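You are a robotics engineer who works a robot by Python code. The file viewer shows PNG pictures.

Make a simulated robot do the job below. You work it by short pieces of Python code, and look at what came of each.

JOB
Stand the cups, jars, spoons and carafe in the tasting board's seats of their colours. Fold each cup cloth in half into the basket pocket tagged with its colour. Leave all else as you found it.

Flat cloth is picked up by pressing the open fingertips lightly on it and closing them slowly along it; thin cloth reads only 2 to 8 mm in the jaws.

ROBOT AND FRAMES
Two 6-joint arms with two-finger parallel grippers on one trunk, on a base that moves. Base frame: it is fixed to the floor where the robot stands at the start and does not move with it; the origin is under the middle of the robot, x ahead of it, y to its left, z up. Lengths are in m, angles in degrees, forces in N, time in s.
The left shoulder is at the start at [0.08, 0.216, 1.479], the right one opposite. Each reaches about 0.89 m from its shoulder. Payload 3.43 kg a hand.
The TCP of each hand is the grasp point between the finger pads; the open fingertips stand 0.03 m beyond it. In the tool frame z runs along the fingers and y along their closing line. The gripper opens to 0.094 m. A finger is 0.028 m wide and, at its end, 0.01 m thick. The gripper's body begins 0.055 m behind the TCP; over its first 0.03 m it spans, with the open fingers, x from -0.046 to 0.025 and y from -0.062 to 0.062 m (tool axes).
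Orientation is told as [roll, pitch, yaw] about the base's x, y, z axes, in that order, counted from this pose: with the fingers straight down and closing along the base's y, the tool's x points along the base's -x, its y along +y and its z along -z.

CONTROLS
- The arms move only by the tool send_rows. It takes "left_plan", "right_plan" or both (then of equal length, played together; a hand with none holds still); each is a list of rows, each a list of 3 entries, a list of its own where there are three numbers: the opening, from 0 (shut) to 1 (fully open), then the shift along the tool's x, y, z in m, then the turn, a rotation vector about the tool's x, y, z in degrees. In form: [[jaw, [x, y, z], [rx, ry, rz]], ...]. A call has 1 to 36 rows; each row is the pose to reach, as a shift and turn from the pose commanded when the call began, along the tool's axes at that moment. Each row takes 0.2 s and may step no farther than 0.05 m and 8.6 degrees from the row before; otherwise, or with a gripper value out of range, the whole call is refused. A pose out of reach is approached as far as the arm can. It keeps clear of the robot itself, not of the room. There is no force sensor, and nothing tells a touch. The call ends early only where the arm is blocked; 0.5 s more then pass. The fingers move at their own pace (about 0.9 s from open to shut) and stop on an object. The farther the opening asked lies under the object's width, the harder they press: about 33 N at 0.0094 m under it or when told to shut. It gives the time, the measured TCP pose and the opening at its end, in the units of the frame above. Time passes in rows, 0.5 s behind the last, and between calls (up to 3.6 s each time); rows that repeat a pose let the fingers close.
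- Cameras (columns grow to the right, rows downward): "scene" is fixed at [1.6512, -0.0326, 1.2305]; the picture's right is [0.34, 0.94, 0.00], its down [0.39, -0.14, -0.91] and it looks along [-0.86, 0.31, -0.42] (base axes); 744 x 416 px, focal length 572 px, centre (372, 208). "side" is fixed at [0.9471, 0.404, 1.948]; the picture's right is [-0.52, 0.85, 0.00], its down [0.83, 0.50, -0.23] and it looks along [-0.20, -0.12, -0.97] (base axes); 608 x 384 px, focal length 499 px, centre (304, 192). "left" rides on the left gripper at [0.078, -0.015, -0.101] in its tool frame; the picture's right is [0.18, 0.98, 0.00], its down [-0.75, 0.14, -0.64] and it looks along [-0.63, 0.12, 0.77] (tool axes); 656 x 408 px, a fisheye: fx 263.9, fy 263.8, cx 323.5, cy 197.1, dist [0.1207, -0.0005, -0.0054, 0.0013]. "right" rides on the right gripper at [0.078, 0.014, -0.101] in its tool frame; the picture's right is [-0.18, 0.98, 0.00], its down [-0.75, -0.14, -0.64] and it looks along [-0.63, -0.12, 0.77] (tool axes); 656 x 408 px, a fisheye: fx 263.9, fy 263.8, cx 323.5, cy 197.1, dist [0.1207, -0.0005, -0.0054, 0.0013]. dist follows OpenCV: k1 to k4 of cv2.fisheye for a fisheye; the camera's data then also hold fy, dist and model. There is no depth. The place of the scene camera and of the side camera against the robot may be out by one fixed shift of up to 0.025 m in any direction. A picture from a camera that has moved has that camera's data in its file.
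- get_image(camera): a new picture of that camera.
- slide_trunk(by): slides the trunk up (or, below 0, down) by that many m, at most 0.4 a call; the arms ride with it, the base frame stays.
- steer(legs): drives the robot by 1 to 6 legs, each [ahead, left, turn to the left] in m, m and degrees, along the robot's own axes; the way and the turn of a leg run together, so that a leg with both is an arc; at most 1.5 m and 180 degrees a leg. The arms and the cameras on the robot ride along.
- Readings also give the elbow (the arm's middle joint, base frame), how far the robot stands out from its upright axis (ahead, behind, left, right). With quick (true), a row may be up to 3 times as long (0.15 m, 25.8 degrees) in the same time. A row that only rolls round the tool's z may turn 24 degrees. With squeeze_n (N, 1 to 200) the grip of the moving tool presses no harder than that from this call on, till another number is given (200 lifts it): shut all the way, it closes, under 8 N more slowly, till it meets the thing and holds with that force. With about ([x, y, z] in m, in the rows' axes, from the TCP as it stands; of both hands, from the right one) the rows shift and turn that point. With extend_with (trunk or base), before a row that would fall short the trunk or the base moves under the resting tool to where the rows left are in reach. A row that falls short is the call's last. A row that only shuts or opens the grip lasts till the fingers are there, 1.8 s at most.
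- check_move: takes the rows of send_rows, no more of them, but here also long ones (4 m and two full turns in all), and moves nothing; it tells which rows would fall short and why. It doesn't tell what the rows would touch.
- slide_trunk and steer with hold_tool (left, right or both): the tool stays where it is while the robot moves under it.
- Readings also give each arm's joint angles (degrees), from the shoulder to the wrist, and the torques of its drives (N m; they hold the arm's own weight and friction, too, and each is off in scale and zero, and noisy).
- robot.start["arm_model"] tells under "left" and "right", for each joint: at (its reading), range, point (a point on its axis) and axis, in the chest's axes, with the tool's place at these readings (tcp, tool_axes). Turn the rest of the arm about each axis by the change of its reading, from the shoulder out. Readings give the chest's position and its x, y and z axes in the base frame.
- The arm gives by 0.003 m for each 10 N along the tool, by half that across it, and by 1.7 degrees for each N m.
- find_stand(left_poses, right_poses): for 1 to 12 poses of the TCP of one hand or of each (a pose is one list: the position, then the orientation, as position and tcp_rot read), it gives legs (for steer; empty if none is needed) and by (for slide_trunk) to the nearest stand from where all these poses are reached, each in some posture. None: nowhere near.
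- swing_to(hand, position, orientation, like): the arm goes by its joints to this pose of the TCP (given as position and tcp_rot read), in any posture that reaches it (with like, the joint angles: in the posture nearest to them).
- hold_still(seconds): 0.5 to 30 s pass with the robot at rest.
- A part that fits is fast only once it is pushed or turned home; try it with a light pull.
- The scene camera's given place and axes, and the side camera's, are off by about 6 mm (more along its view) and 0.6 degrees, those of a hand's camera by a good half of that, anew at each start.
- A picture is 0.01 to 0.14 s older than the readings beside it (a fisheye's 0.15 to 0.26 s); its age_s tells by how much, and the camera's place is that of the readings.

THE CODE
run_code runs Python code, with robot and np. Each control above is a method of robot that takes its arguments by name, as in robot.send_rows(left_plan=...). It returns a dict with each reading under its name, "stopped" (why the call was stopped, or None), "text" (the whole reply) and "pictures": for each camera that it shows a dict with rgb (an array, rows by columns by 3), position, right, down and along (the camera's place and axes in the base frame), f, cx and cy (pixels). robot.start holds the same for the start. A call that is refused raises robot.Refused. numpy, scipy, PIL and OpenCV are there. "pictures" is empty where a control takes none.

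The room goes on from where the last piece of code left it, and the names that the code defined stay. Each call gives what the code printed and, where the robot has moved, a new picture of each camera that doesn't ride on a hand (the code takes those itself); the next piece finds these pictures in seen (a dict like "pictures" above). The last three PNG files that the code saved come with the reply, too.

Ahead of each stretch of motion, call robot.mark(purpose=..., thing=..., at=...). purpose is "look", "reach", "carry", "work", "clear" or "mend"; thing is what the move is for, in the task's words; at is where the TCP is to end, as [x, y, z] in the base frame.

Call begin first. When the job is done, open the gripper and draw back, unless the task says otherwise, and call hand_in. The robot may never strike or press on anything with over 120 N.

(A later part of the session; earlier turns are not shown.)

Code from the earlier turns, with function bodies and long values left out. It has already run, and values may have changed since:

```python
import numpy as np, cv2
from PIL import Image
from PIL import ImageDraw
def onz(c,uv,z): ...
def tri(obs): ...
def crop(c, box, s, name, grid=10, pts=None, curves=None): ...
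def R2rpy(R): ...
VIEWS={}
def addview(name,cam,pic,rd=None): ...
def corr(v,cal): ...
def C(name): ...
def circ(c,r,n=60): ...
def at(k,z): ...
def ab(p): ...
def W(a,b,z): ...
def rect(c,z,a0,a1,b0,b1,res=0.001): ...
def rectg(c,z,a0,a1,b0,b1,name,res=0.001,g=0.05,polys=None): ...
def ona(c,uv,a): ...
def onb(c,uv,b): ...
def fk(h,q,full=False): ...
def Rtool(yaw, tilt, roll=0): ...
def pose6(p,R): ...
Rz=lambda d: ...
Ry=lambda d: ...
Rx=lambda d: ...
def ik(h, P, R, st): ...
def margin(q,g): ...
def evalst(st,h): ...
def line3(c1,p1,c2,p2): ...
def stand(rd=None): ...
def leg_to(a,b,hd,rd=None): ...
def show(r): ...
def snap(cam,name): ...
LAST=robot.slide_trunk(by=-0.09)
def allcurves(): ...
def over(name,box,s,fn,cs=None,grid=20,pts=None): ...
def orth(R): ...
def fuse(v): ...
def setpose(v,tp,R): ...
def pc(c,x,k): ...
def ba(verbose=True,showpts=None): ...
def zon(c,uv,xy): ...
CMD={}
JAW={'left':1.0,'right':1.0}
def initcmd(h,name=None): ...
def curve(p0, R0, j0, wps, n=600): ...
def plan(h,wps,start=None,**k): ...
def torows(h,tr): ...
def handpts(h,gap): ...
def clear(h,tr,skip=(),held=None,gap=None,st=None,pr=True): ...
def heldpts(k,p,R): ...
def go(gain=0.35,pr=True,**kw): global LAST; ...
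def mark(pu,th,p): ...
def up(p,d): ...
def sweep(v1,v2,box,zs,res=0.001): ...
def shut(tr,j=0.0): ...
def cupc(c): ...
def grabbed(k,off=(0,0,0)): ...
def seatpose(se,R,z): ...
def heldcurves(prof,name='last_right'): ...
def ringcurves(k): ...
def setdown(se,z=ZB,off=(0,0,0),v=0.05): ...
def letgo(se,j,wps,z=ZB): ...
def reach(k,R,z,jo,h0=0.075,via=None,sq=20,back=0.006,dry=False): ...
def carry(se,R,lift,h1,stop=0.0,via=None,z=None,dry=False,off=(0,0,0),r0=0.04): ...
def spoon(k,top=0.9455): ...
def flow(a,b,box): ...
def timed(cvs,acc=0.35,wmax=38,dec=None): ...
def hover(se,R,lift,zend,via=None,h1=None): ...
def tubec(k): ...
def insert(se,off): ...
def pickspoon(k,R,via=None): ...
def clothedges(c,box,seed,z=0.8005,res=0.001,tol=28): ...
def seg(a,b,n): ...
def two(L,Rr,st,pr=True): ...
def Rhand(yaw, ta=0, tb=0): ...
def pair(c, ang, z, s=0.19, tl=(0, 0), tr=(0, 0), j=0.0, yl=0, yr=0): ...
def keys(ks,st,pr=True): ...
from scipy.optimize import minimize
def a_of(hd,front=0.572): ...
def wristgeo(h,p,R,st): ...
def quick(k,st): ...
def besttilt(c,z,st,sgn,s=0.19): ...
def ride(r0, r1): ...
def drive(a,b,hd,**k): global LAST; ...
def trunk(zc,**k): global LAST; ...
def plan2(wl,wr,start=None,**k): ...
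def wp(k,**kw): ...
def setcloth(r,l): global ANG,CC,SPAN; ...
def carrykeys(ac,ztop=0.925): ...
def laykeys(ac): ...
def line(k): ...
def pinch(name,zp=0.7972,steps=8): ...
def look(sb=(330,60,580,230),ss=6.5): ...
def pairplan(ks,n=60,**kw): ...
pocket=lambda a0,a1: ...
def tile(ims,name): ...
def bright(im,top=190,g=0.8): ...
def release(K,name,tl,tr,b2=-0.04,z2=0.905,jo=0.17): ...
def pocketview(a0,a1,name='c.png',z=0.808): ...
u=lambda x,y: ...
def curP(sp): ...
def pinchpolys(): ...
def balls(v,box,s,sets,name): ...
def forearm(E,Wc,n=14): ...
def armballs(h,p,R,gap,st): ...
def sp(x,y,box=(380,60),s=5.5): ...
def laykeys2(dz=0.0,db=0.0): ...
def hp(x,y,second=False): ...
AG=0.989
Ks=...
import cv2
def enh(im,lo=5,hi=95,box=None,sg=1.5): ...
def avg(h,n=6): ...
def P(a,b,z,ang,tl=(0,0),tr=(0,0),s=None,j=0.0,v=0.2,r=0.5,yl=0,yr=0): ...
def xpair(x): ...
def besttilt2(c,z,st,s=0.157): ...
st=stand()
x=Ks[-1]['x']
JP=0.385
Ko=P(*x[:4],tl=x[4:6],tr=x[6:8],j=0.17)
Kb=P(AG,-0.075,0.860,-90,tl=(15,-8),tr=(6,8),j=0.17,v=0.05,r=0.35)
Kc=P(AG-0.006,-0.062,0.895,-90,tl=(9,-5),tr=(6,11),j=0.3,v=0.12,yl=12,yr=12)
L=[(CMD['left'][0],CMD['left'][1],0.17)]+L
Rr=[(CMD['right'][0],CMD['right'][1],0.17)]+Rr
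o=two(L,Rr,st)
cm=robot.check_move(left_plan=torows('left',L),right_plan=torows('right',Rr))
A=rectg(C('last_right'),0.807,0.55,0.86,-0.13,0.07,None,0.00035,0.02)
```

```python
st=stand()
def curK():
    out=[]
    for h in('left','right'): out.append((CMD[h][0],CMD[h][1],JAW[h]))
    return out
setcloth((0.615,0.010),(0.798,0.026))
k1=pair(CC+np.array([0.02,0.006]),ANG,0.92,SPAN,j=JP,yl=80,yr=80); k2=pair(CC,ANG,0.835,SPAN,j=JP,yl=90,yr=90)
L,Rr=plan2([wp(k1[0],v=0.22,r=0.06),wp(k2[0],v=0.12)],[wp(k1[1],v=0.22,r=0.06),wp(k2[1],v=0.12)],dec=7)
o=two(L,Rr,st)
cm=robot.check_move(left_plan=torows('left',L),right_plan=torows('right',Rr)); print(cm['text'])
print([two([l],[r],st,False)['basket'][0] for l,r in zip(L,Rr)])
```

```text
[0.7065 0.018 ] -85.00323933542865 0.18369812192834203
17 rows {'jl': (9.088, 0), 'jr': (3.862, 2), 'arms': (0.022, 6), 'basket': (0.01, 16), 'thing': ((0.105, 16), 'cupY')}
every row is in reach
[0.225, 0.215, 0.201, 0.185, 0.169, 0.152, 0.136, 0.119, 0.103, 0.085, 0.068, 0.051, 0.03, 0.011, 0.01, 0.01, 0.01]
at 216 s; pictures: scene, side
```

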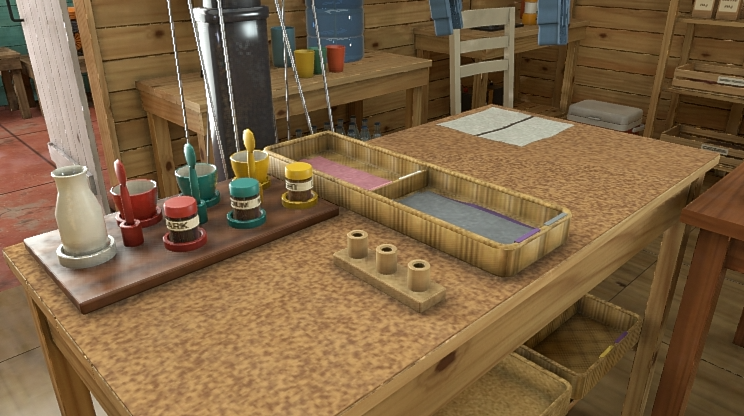

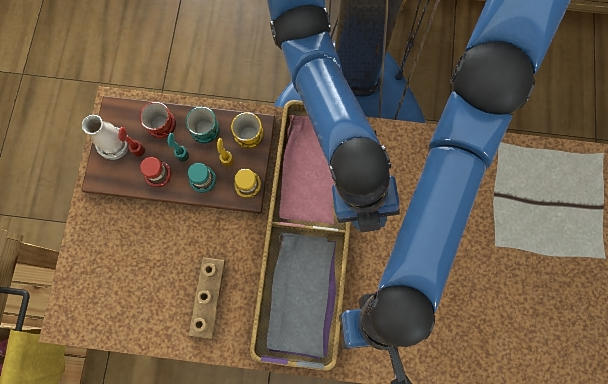

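```python
mark('mend','pink cup cloth',Rr[-1][0]); go(left=L,right=Rr,gain=0.6)
print(LAST['left_joint torques'],LAST['right_joint torques'])
avg('left'); avg('right'); snap('side','sd')
def pads():
    out=[]
    e=np.array([-np.sin(np.radians(ANG)),np.cos(np.radians(ANG))]); n=np.array([e[1],-e[0]])
    for sg in(1,-1):
        for s2 in(1,-1):
            c=CC+sg*e*SPAN/2+s2*e*(JP*0.094/2+0.005); out.append([c+e*0.005+n*0.014,c+e*0.005-n*0.014,c-e*0.005-n*0.014,c-e*0.005+n*0.014,c+e*0.005+n*0.014])
    return out
tile([bright(rectg(C(v),0.807,0.55,0.86,-0.13,0.07,None,0.00035,0.02,pads())) for v in('last_right','last_left')],'a.png')
A=Image.fromarray(rect(C('last_right'),0.807,0.55,0.86,-0.13,0.07,0.00035)); B=Image.fromarray(rect(C('last_left'),0.807,0.55,0.86,-0.13,0.07,0.00035))
tile([Image.fromarray(VIEWS['last_left']['rgb']),Image.fromarray(VIEWS['last_right']['rgb'])],'b.png')
```

```text
left at [0.8   0.023 0.865] err mm [ 2. -3.  0.] deg [-0.06  0.15 -0.31] gap 0.036 chest z 1.4945 stopped None
right at [0.6156 0.0071 0.8659] err mm [ 0.6 -2.9  0.9] deg [ 0.01  0.04 -0.27] gap 0.0359 chest z 1.4945 stopped None
[-0.19, 9.55, -0.3, 6.48, 0.13, -0.05, -0.1] [-0.58, 4.97, -0.02, 7.06, 0.42, 0.07, -0.03]
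at 220 s; pictures: scene, side, a.png, b.png
```

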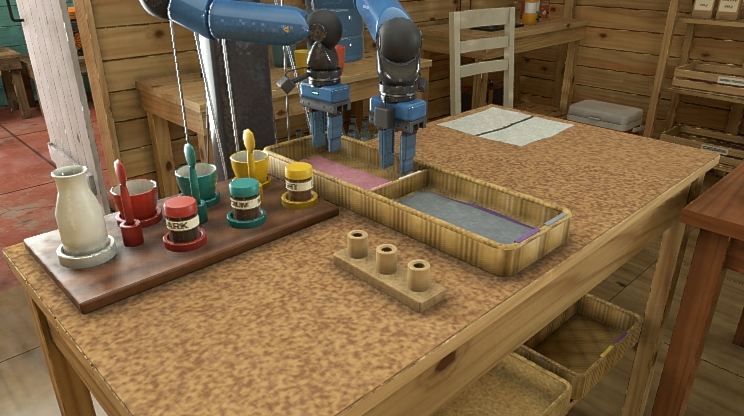

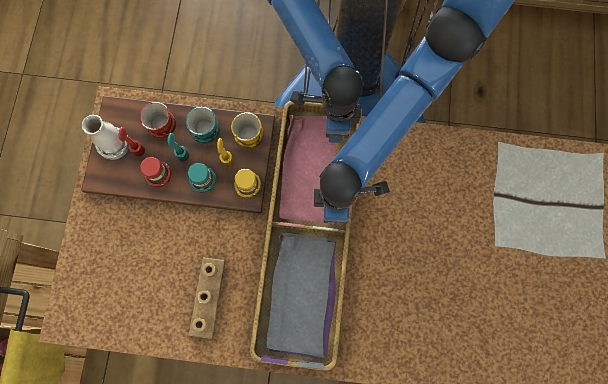

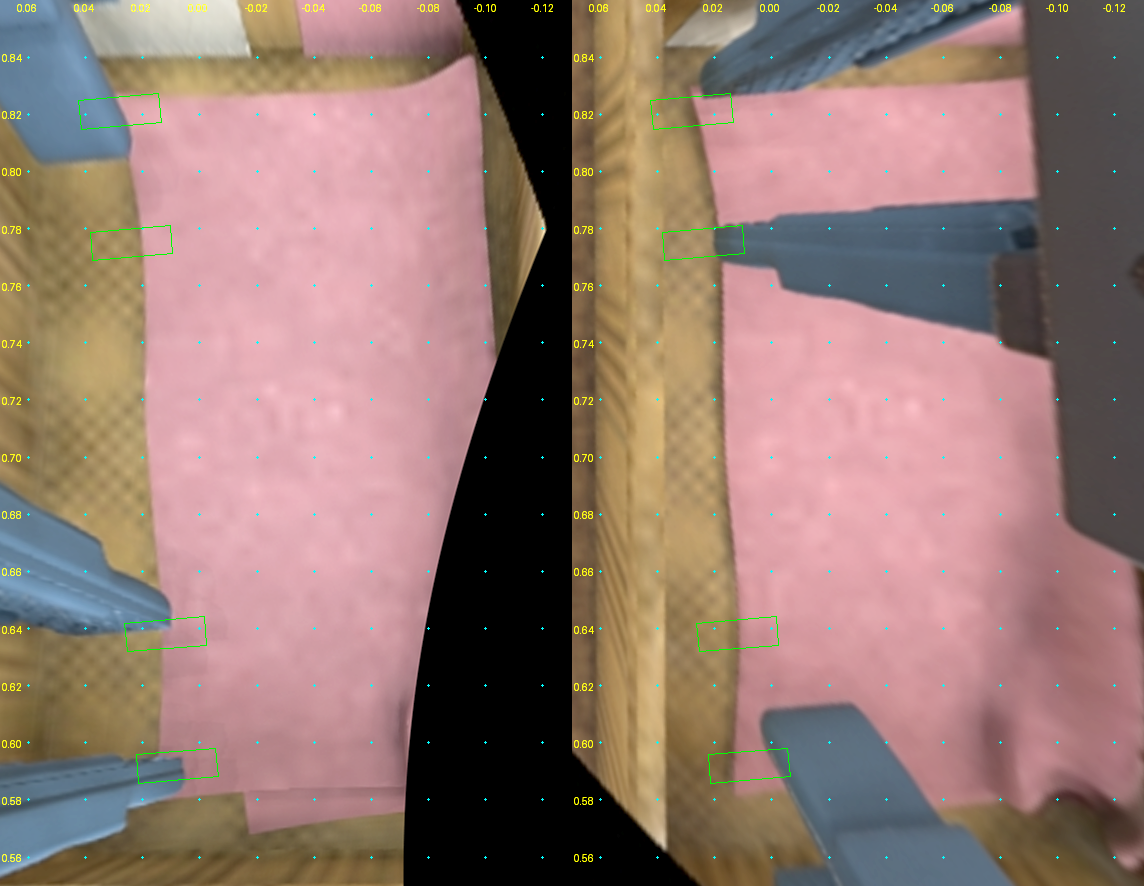

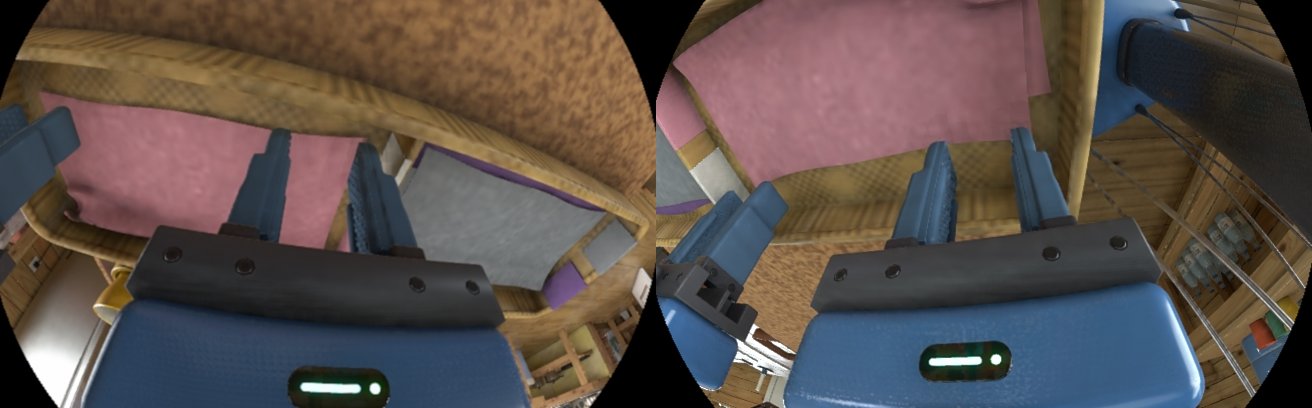

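```python
def enh2(v,a0,a1,b0,b1,z=0.807,res=0.00025,sg=2.5,gain=14):
    im=rect(C(v),z,a0,a1,b0,b1,res).astype(float); g=im.sum(2)/3
    m=((im[...,0]>im[...,1]*1.25)&(im[...,2]>im[...,1]*0.95)&(im[...,0]>90)).astype(float); m=cv2.erode(m,np.ones((7,7)))
    lo=cv2.GaussianBlur(g*m,(0,0),60)/np.maximum(cv2.GaussianBlur(m,(0,0),60),1e-3)
    hi=cv2.GaussianBlur(g*m,(0,0),sigmaX=sg,sigmaY=sg*5)/np.maximum(cv2.GaussianBlur(m,(0,0),sigmaX=sg,sigmaY=sg*5),1e-3)
    o=np.where(m>0,128+gain*(hi-lo),0); I=Image.fromarray(np.clip(o,0,255).astype(np.uint8)).convert('RGB'); d=ImageDraw.Draw(I)
    for b in np.arange(-0.06,0.05,0.02): d.text(((b1-b)/res-10,2),'%.2f'%b,fill=(255,255,0)); d.line([((b1-b)/res,14),((b1-b)/res,24)],fill=(255,255,0))
    for a in np.arange(0.58,0.85,0.02): d.text((2,(a1-a)/res-5),'%.2f'%a,fill=(255,255,0))
    return I
tile([enh2(v,0.56,0.845,-0.06,0.045) for v in('last_right','last_left','left9','right9')],'a.png')
bright(crop(VIEWS['last_left'],(270,110,400,260),8,None,0)).save('b.png')
```

```text
at 220 s; pictures: a.png, b.png
```

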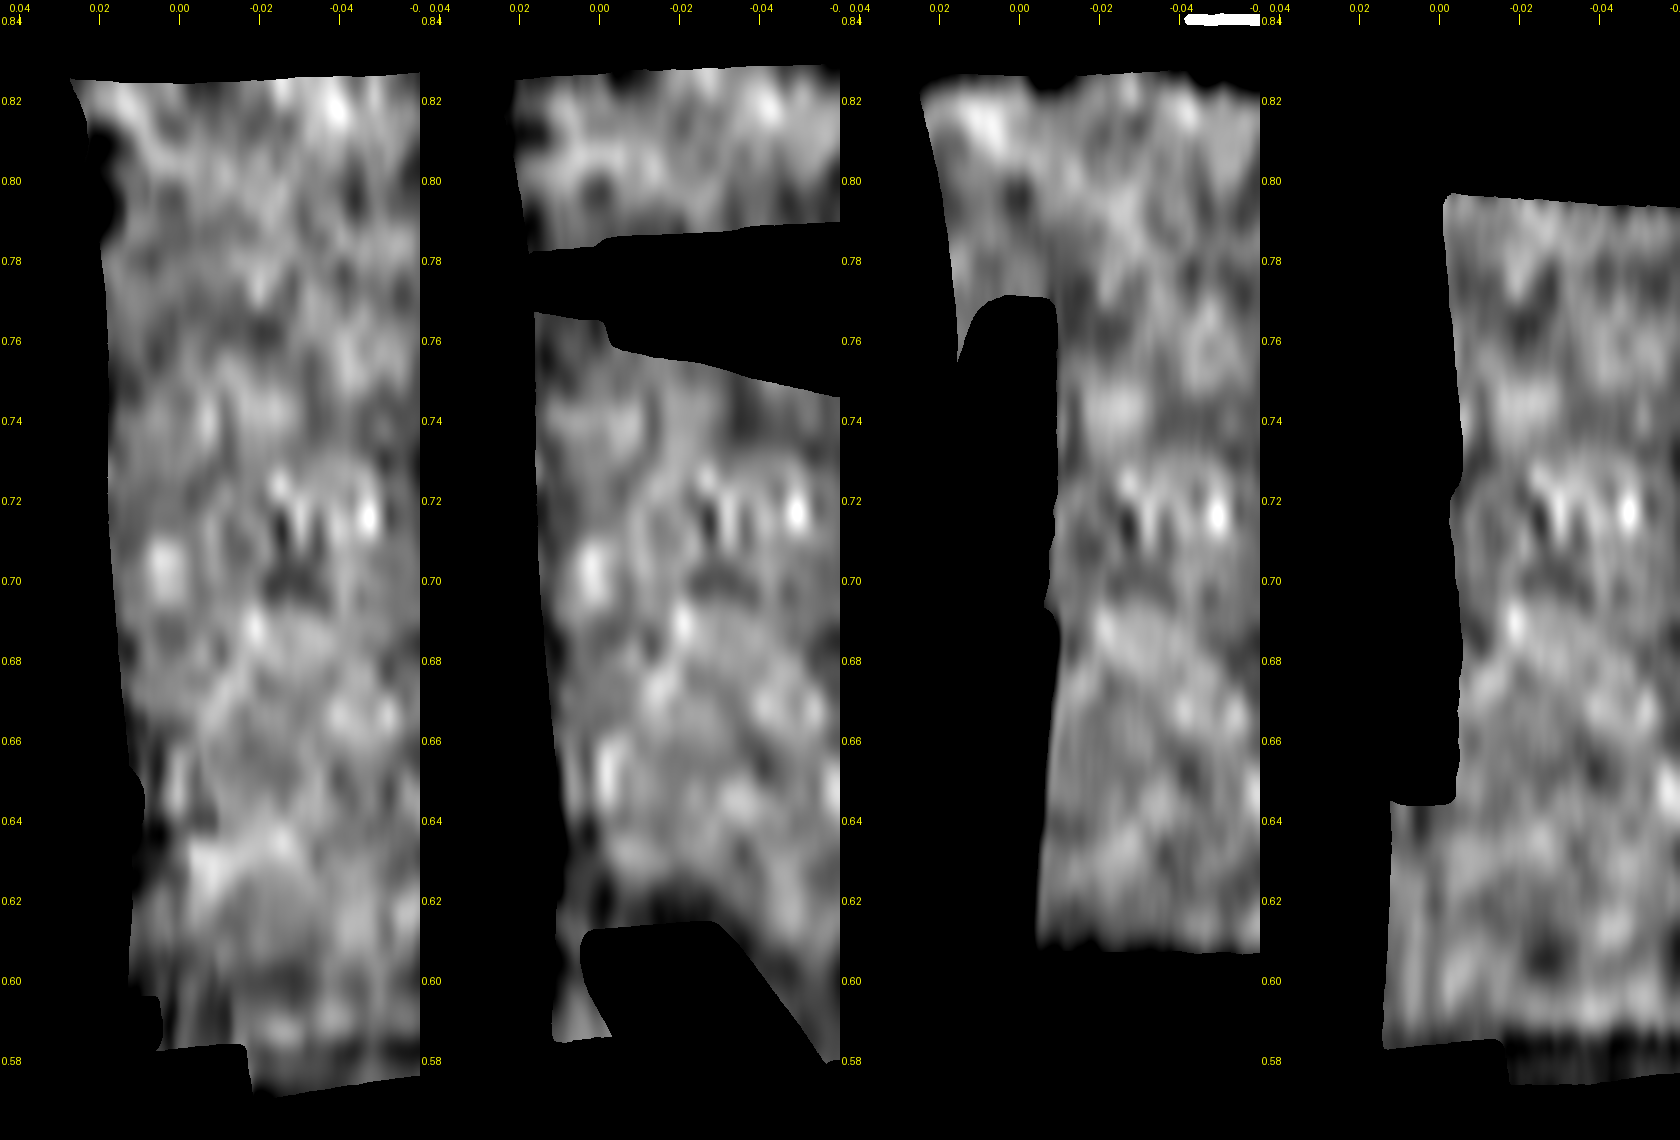

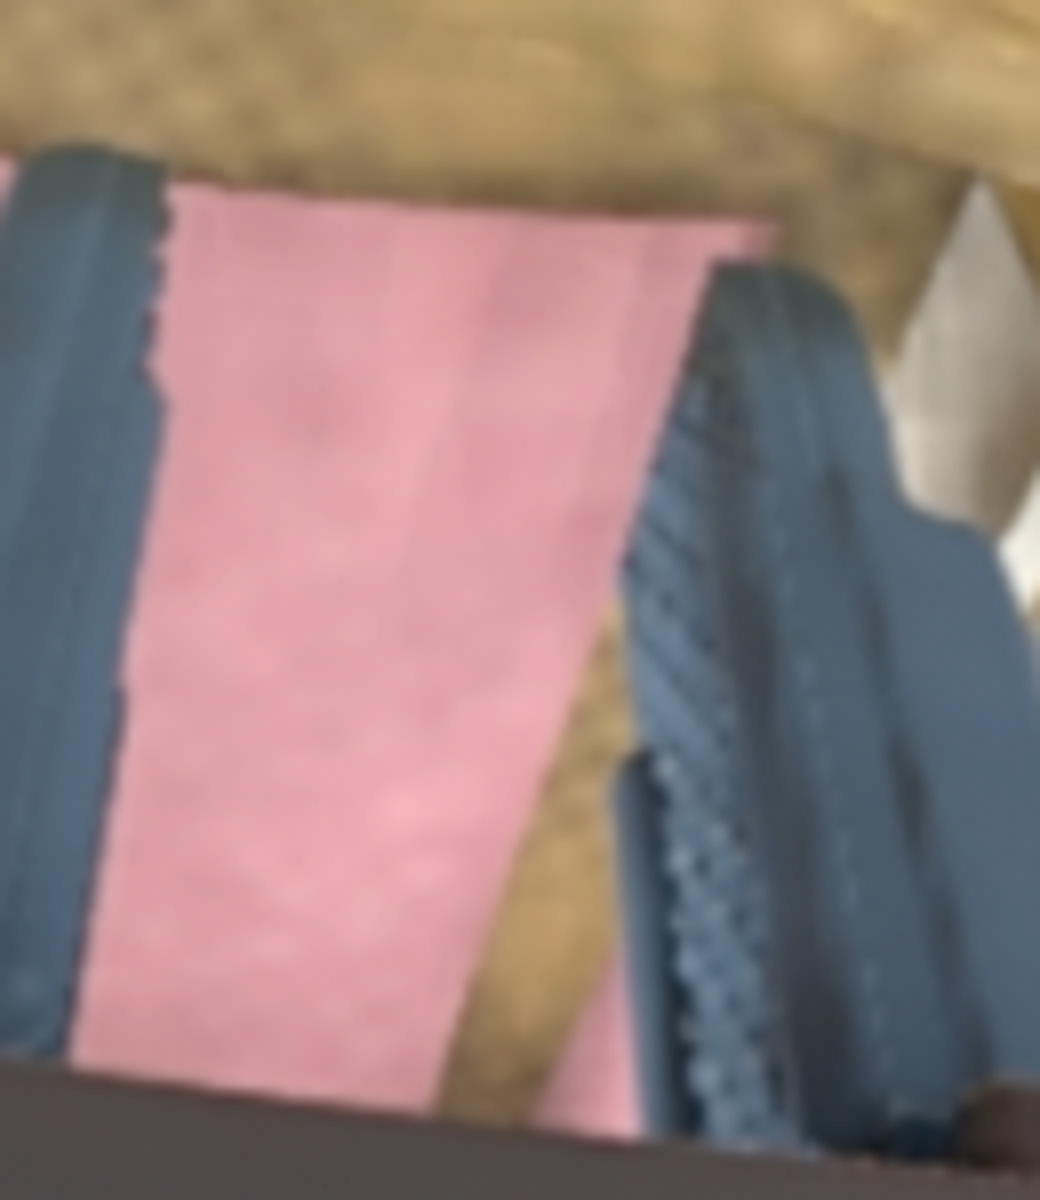

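```python
setcloth((0.614,0.009),(0.797,0.0235))
k1=pair(CC,ANG,0.811,SPAN,j=JP,yl=91,yr=88); k2=pair(CC,ANG,0.8042,SPAN,j=JP,yl=91,yr=88)
L,Rr=plan2([wp(k1[0],v=0.08,r=0),wp(k2[0],v=0.02)],[wp(k1[1],v=0.08,r=0),wp(k2[1],v=0.02)])
two(L,Rr,stand()); mark('mend','pink cup cloth',Rr[-1][0]); go(left=L,right=Rr,gain=0)
print(LAST['left_joint torques'],LAST['right_joint torques'])
fuse(snap('left','last_left')); fuse(snap('right','last_right'))
tile([bright(rectg(C(v),0.807,0.55,0.86,-0.13,0.07,None,0.00035,0.02,pads())) for v in('last_right','last_left')],'a.png')
```

```text
[0.7055  0.01625] -85.46963547112975 0.18357355474032752
4 rows {'jl': (18.306, 3), 'jr': (31.471, 0), 'arms': (0.039, 0), 'basket': (0.011, 0), 'thing': ((0.083, 3), 'cupY')}
left at [0.7977 0.0218 0.8378] err mm [ 0.7 -1.7  3.6] deg [-0.19  0.03 -0.04] gap 0.0357 chest z 1.4943 stopped None
right at [0.6139 0.0099 0.8367] err mm [-0.1  0.9  2.5] deg [-0.07 -0.34 -0.01] gap 0.0356 chest z 1.4943 stopped None
[-0.45, 7.48, -0.29, 2.84, 0.34, 0.02, -0.11] [-1.12, 3.96, 0.04, 4.66, 0.93, 0.19, 0.01]
at 221 s; pictures: scene, side, a.png
```

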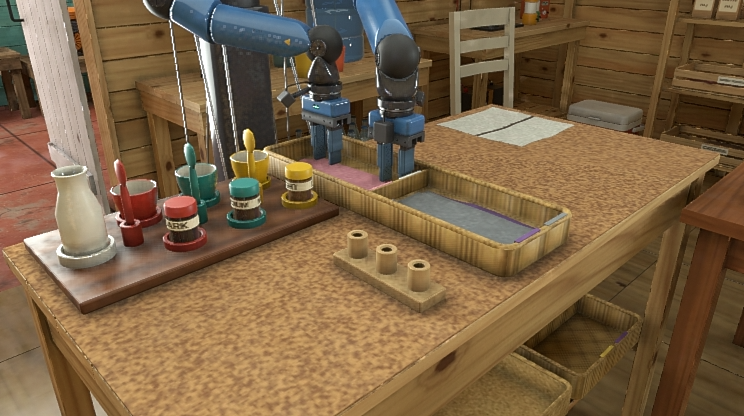

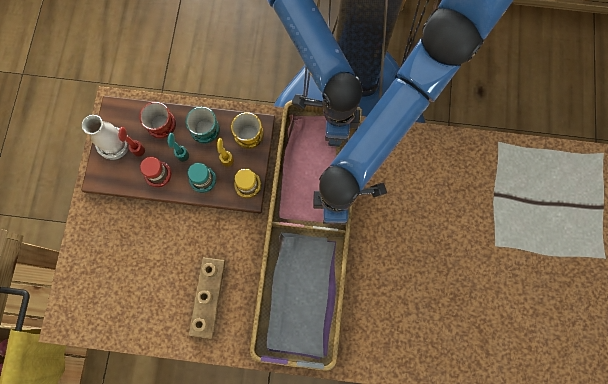

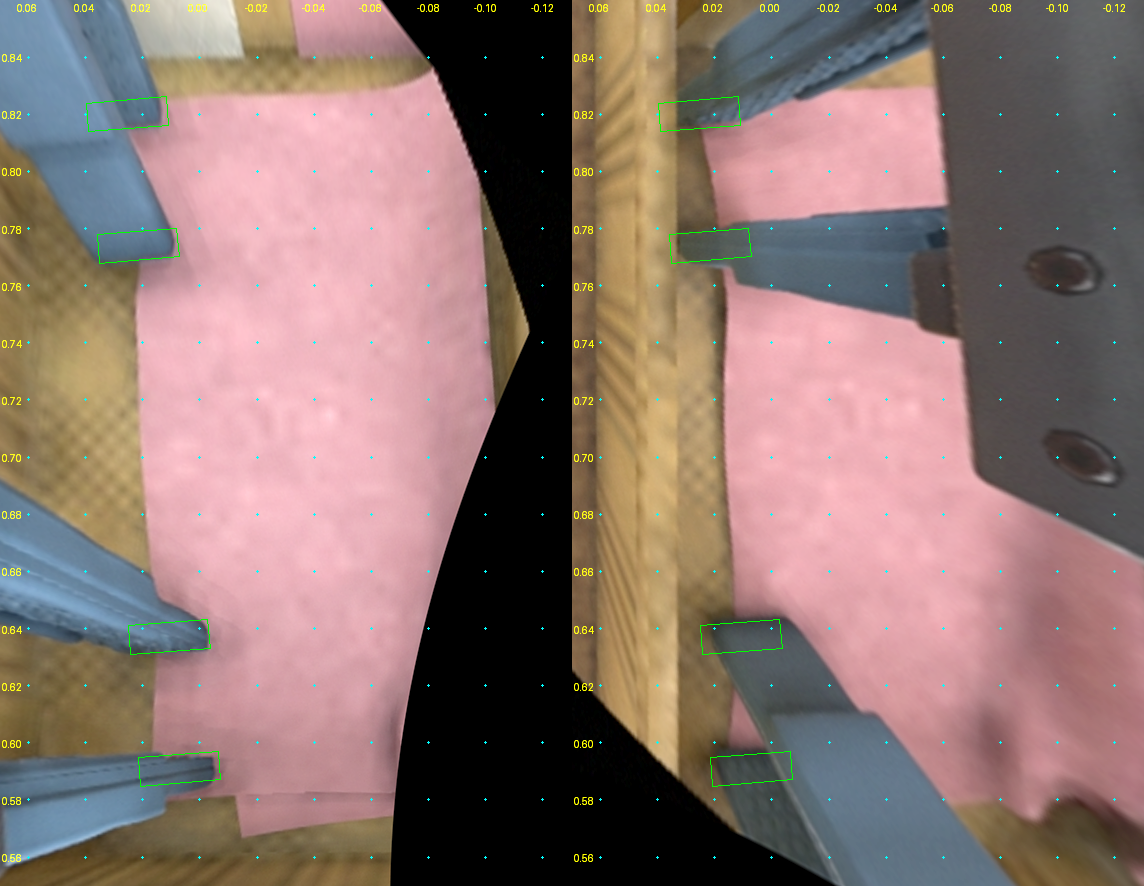

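```python
n=11; L=[];Rr=[]
for i in range(1,n+1):
    k=pair(CC,ANG,0.8038,SPAN-0.028*i/n,j=float(JP*(1-i/n)),yl=91,yr=88); L.append(k[0]); Rr.append(k[1])
two(L,Rr,stand()); mark('mend','pink cup cloth',Rr[-1][0]); go(left=L,right=Rr,gain=0)
print(LAST['left_joint torques'],LAST['right_joint torques'])
fuse(snap('left','last_left')); fuse(snap('right','last_right')); snap('side','sd')
pocketview(0.55,0.86,'a.png',0.807)
tile([bright(crop(VIEWS['last_left'],(60,60,420,260),2.6,None,0)),bright(crop(VIEWS['last_right'],(60,40,420,240),2.6,None,0))],'b.png')
```

```text
11 rows {'jl': (17.063, 0), 'jr': (35.023, 10), 'arms': (0.025, 10), 'basket': (0.012, 1), 'thing': ((0.082, 3), 'cupY')}
left at [0.7846 0.0204 0.8388] err mm [ 1.6 -2.   5. ] deg [ 0.11 -0.4   0.08] gap 0.0025 chest z 1.494 stopped None
right at [0.6273 0.0114 0.8375] err mm [-0.7  1.3  3.7] deg [-0.19 -0.03 -0.07] gap 0.0018 chest z 1.494 stopped None
[-1.18, 6.11, -0.3, 2.8, 0.34, -0.36, -0.08] [0.26, 4.96, 0.08, 3.83, 0.28, 0.6, -0.05]
at 224 s; pictures: scene, side, a.png, b.png
```

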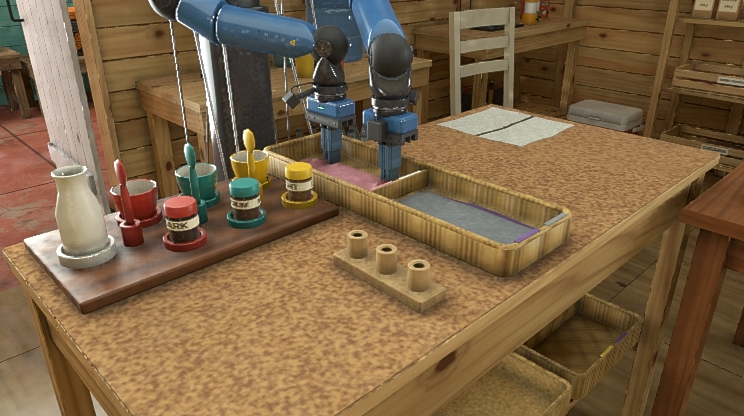

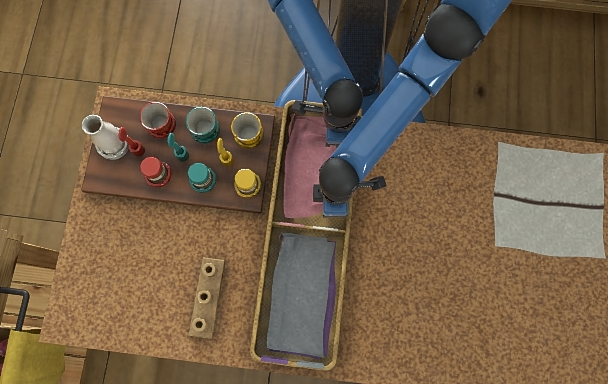

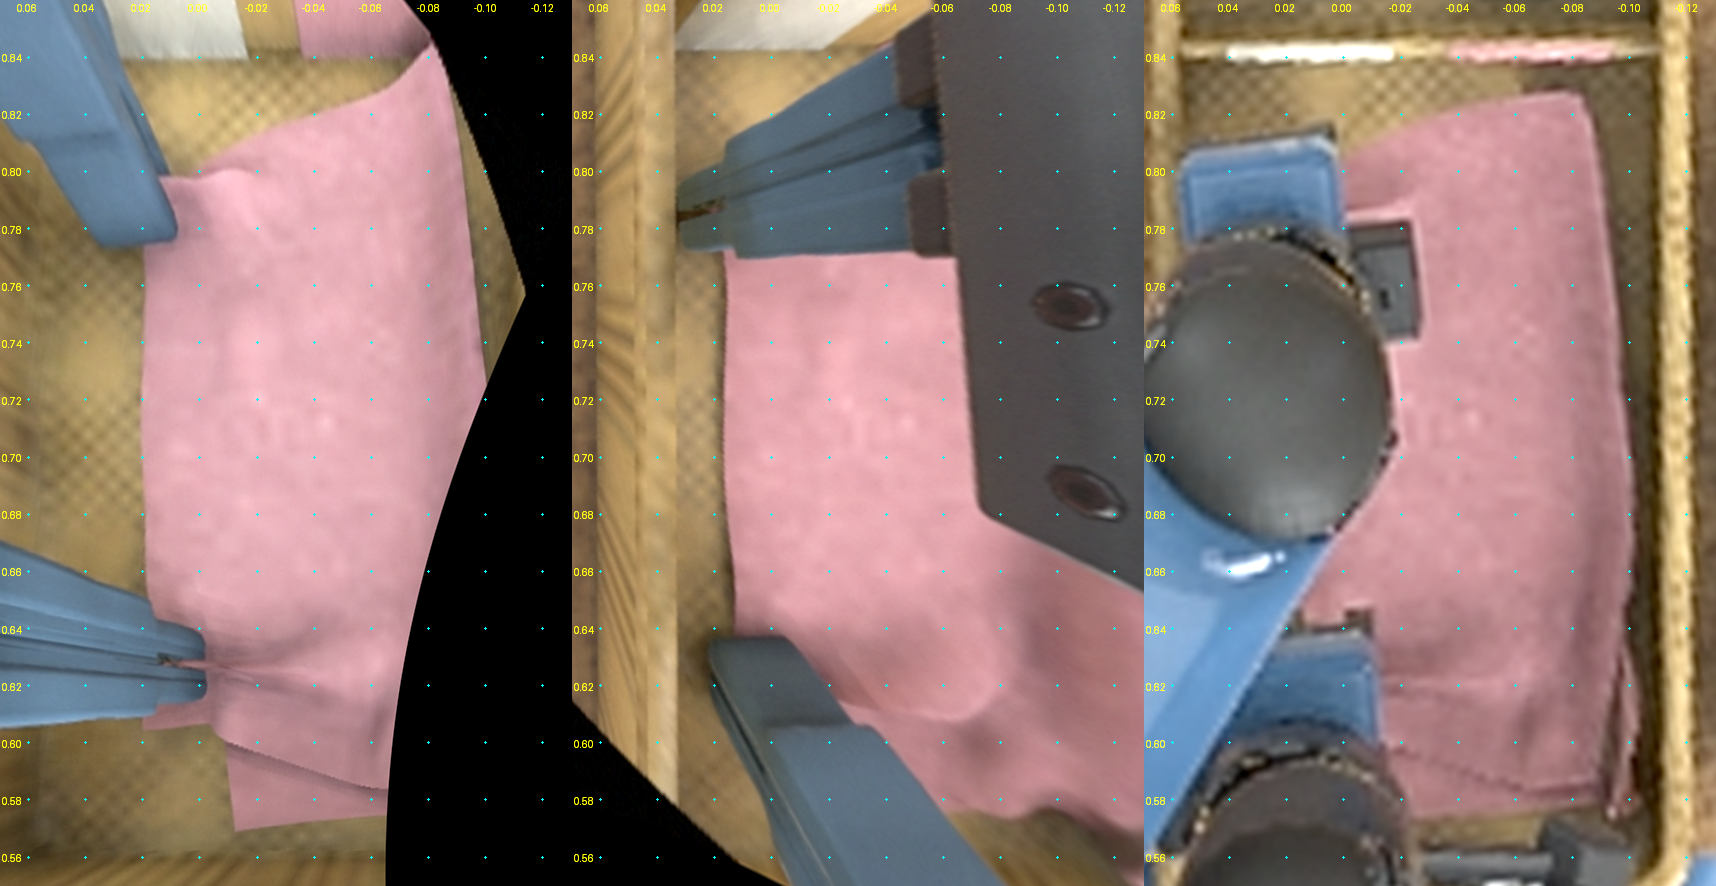

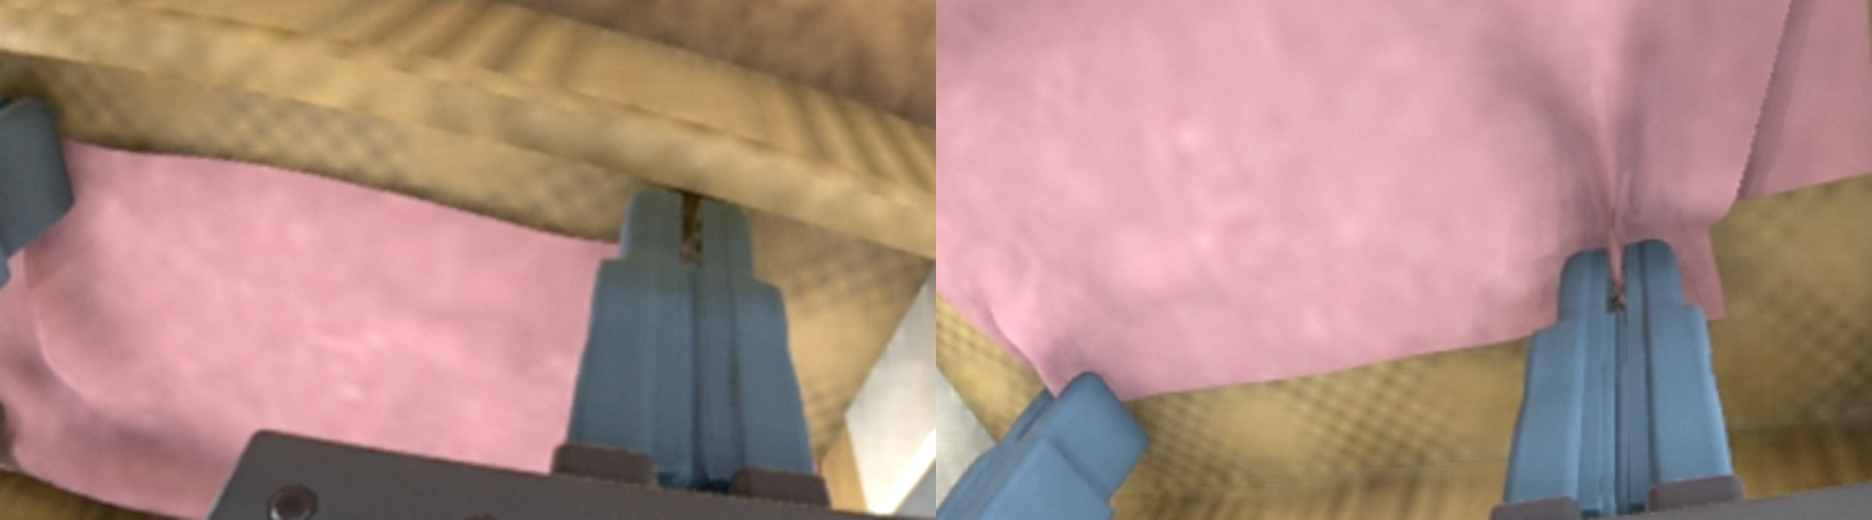

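```python
SG=SPAN-0.028
Kg=P(*CC,0.8038,ANG,s=SG,yl=91,yr=88); Kh=P(CC[0],CC[1]+0.001,0.868,ANG,s=SG,yl=91,yr=88,v=0.08)
L,Rr=pairplan([Kg,Kh],acc=0.2,dec=6); two(L,Rr,stand()); mark('mend','pink cup cloth',Rr[-1][0]); go(left=L,right=Rr)
fuse(snap('left','last_left')); fuse(snap('right','last_right')); snap('side','sd'); snap('scene','s')
tile([bright(crop(VIEWS['last_left'],(60,40,460,280),2.4,None,0)),bright(crop(VIEWS['last_right'],(20,0,420,240),2.4,None,0))],'a.png')
bright(crop(VIEWS['s'],(290,110,440,210),10,None,0)).save('b.png')
```

```text
7 rows {'jl': (26.225, 0), 'jr': (23.39, 6), 'arms': (0.019, 6), 'basket': (0.014, 1), 'thing': ((0.087, 0), 'cupY')}
left at [0.783  0.0241 0.8971] err mm [ 0.   0.7 -0.9] deg [ 0.27  0.05 -0.02] gap 0.0025 chest z 1.4948 stopped None
right at [0.6276 0.0116 0.8978] err mm [-0.4  0.5 -0.2] deg [-0.14  0.25  0.03] gap 0.0019 chest z 1.4948 stopped None
at 226 s; pictures: scene, side, a.png, b.png
```

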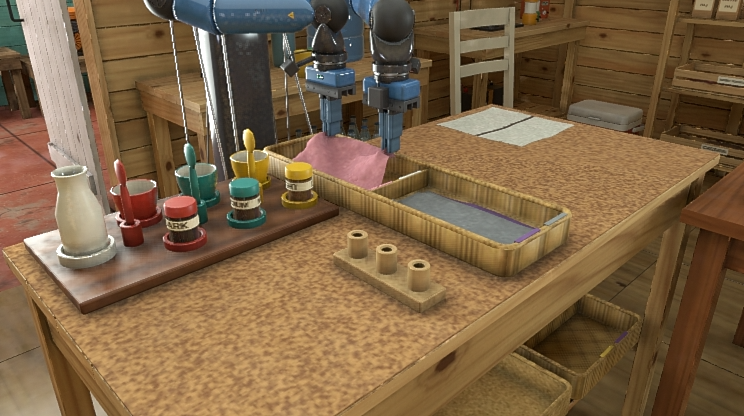

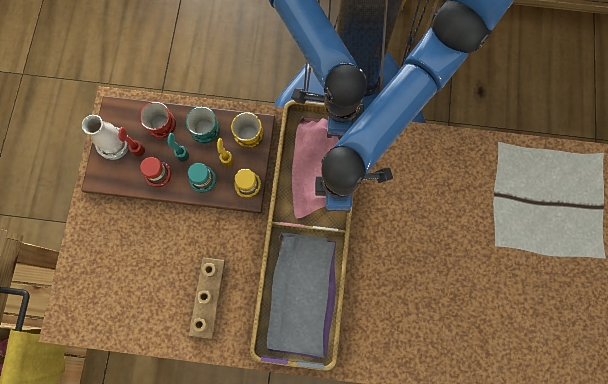

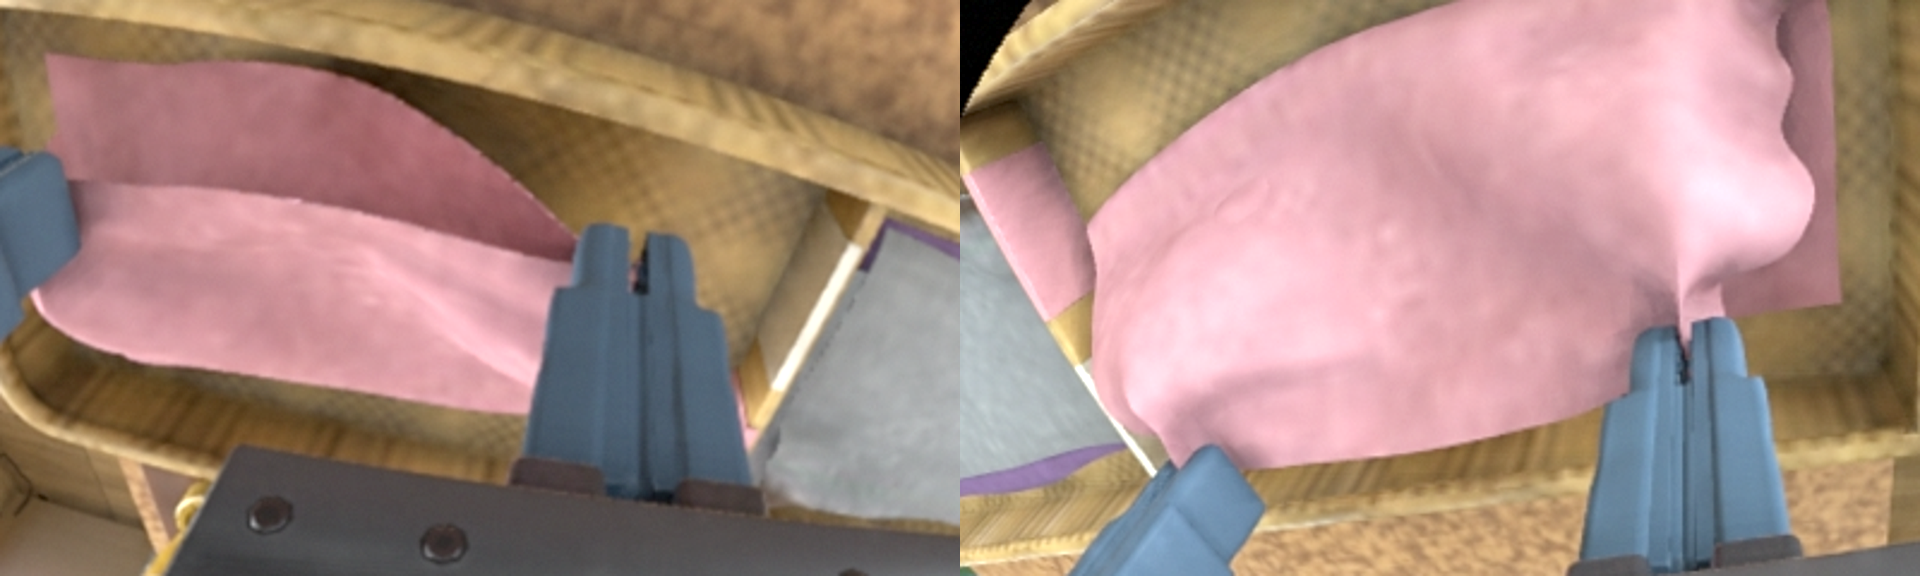

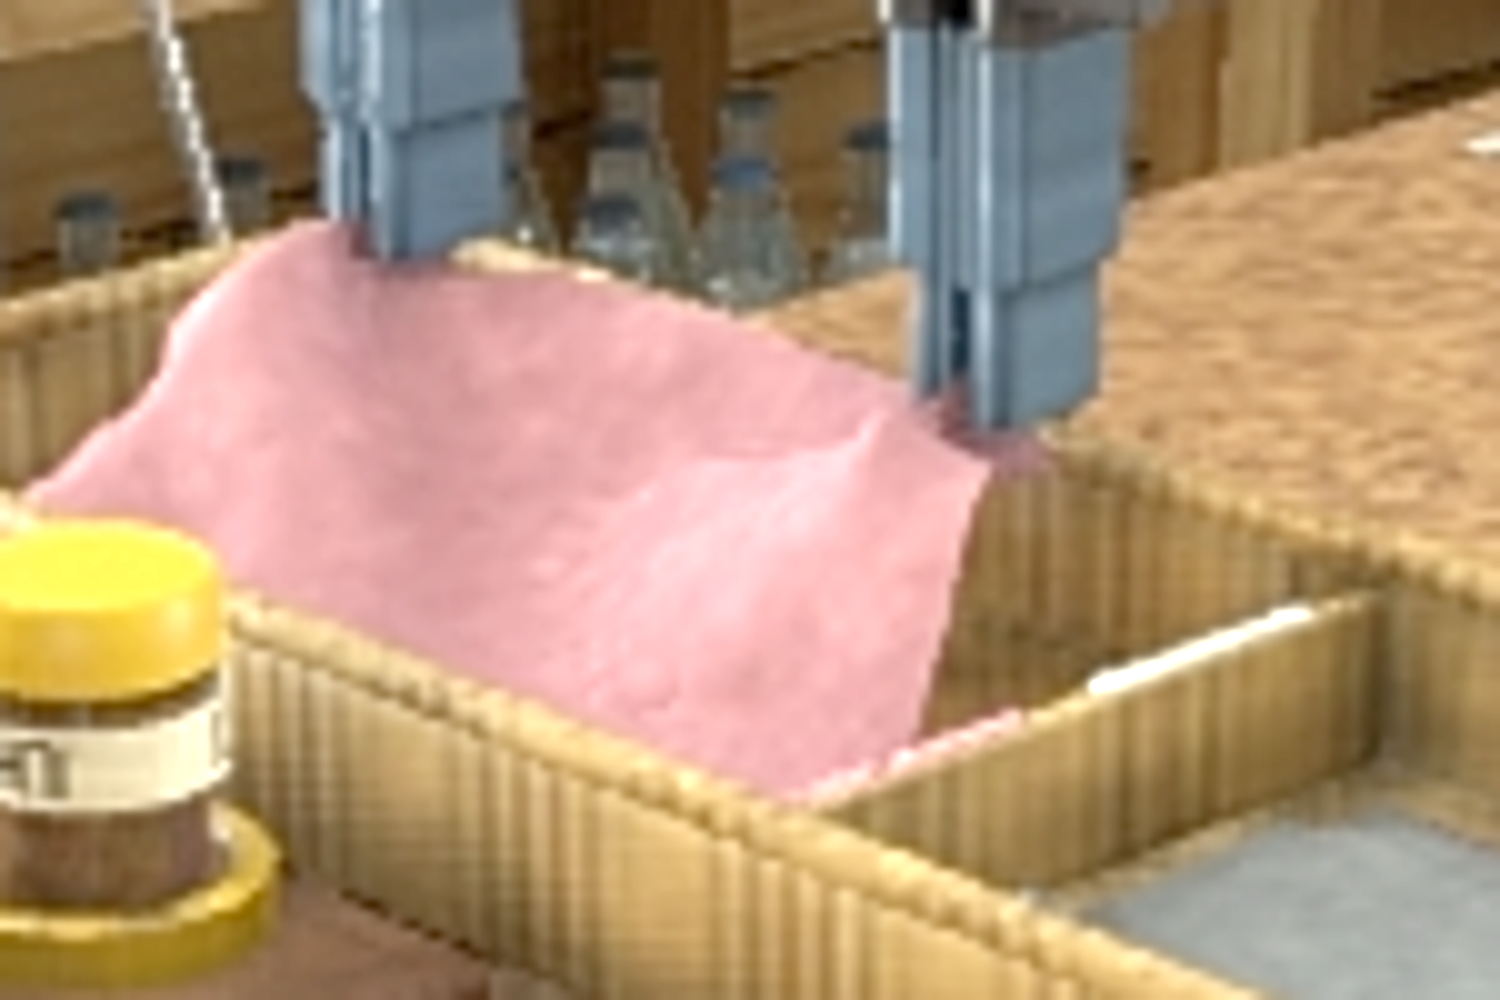

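```python
pocketview(0.55,0.86,'a.png',0.806)
tile([Image.fromarray(VIEWS['last_left']['rgb']),Image.fromarray(VIEWS['last_right']['rgb'])],'b.png')
for v,uv in(('last_right',(20+(1841-960)/2.4-0.5,302/2.4-0.5)),('last_left',(60+48/2.4-0.5,40+54/2.4-0.5))): print(v,ab(onz(C(v),uv,0.806)).round(4))
```

```text
last_right [[0.578  0.0282 0.806 ]]
last_left [[0.5821 0.0262 0.806 ]]
at 226 s; pictures: a.png, b.png
```

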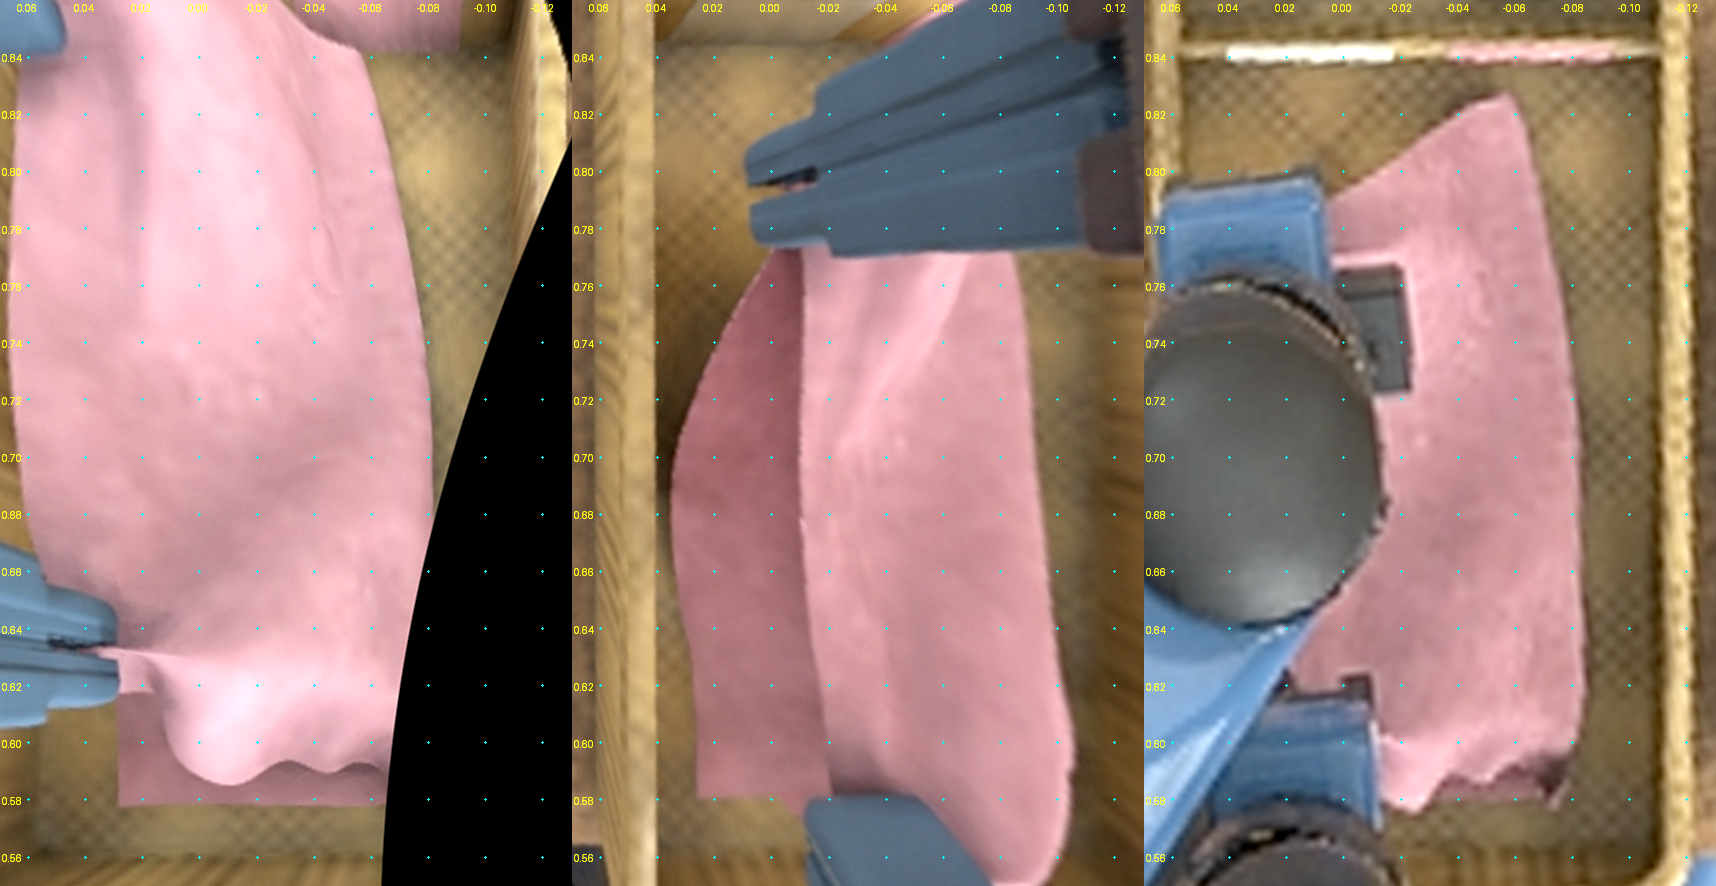

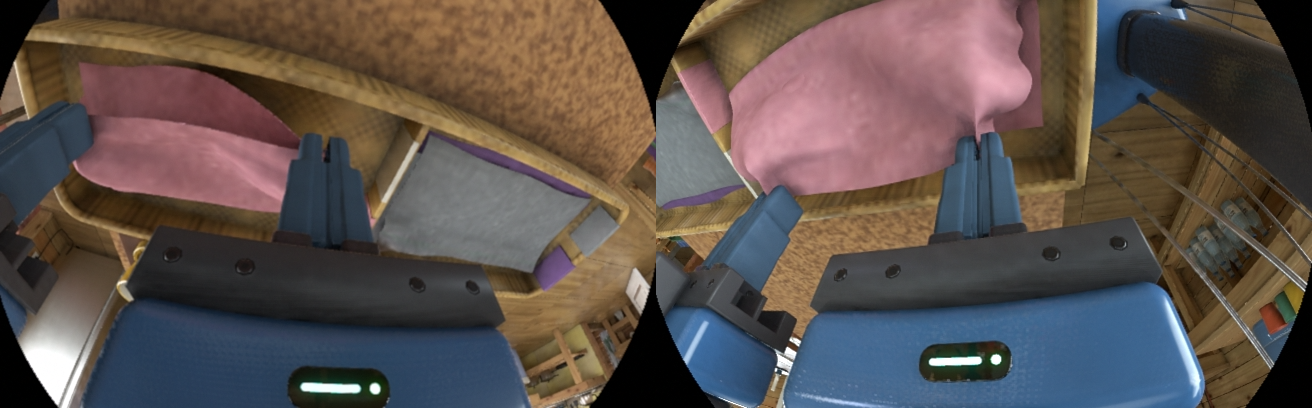

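```python
def PP(r,l,z,**k):
    r=np.array(r); l=np.array(l); d=l-r; c=(l+r)/2; ang=np.degrees(np.arctan2(-d[0],d[1]))
    return P(c[0],c[1],z,ang,s=np.linalg.norm(d),yl=-84.5-ang+90-5.5,yr=-87.5-ang+90-5.5+5.5-5.5+5.5,**k)
def PP(r,l,z,yawl=-84.5,yawr=92.5,**k):
    r=np.array(r); l=np.array(l); d=l-r; c=(l+r)/2; ang=np.degrees(np.arctan2(-d[0],d[1]))
    return P(c[0],c[1],z,ang,s=np.linalg.norm(d),yl=yawl+90-ang,yr=yawr-90-ang,**k)
Ka=PP((0.628,0.0111),(0.783,0.0234),0.868); print(np.abs(xpair(Ka['x'])[0][1]-CMD['left'][1]).max(),np.abs(xpair(Ka['x'])[1][1]-CMD['right'][1]).max())
Kb=PP((0.6275,0.023),(0.784,0.032),0.843,yawl=-87,yawr=91,tl=(0,3),tr=(0,5),v=0.06)
Kc=PP((0.627,0.027),(0.7845,0.034),0.8125,yawl=-88,yawr=90,tl=(0,4),tr=(0,5),v=0.05)
L,Rr=pairplan([Ka,Kb,Kc],acc=0.2,dec=6); o=two(L,Rr,stand())
print([two([l],[r],st,False)['basket'][0] for l,r in zip(L,Rr)])
```

```text
0.0016272216454546321 0.0017216864016793892
8 rows {'jl': (25.494, 7), 'jr': (25.397, 0), 'arms': (0.021, 0), 'basket': (0.004, 7), 'thing': ((0.088, 7), 'cupY')}
[0.018, 0.009, 0.006, 0.005, 0.004, 0.004, 0.004, 0.004]
at 226 s; pictures: none, as the robot has not moved
```

```python
mark('mend','pink cup cloth',Rr[-1][0]); go(left=L,right=Rr)
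fuse(snap('left','last_left')); fuse(snap('right','last_right')); snap('side','sd'); snap('scene','s')
pocketview(0.55,0.86,'a.png',0.807)
tile([bright(crop(VIEWS['last_left'],(60,40,460,280),2.4,None,0)),bright(crop(VIEWS['last_right'],(20,0,420,240),2.4,None,0))],'b.png')
bright(crop(VIEWS['s'],(290,110,440,210),10,None,0)).save('c.png')
```

```text
left at [0.7851 0.0331 0.8404] err mm [ 0.6  1.2 -2. ] deg [-0.04 -0.11  0.16] gap 0.0025 chest z 1.4948 stopped None
right at [0.6268 0.0239 0.8424] err mm [-0.2 -0.5  0.1] deg [ 0.06 -0.26  0.39] gap 0.0019 chest z 1.4948 stopped None
at 228 s; pictures: scene, side, a.png, b.png, c.png
```

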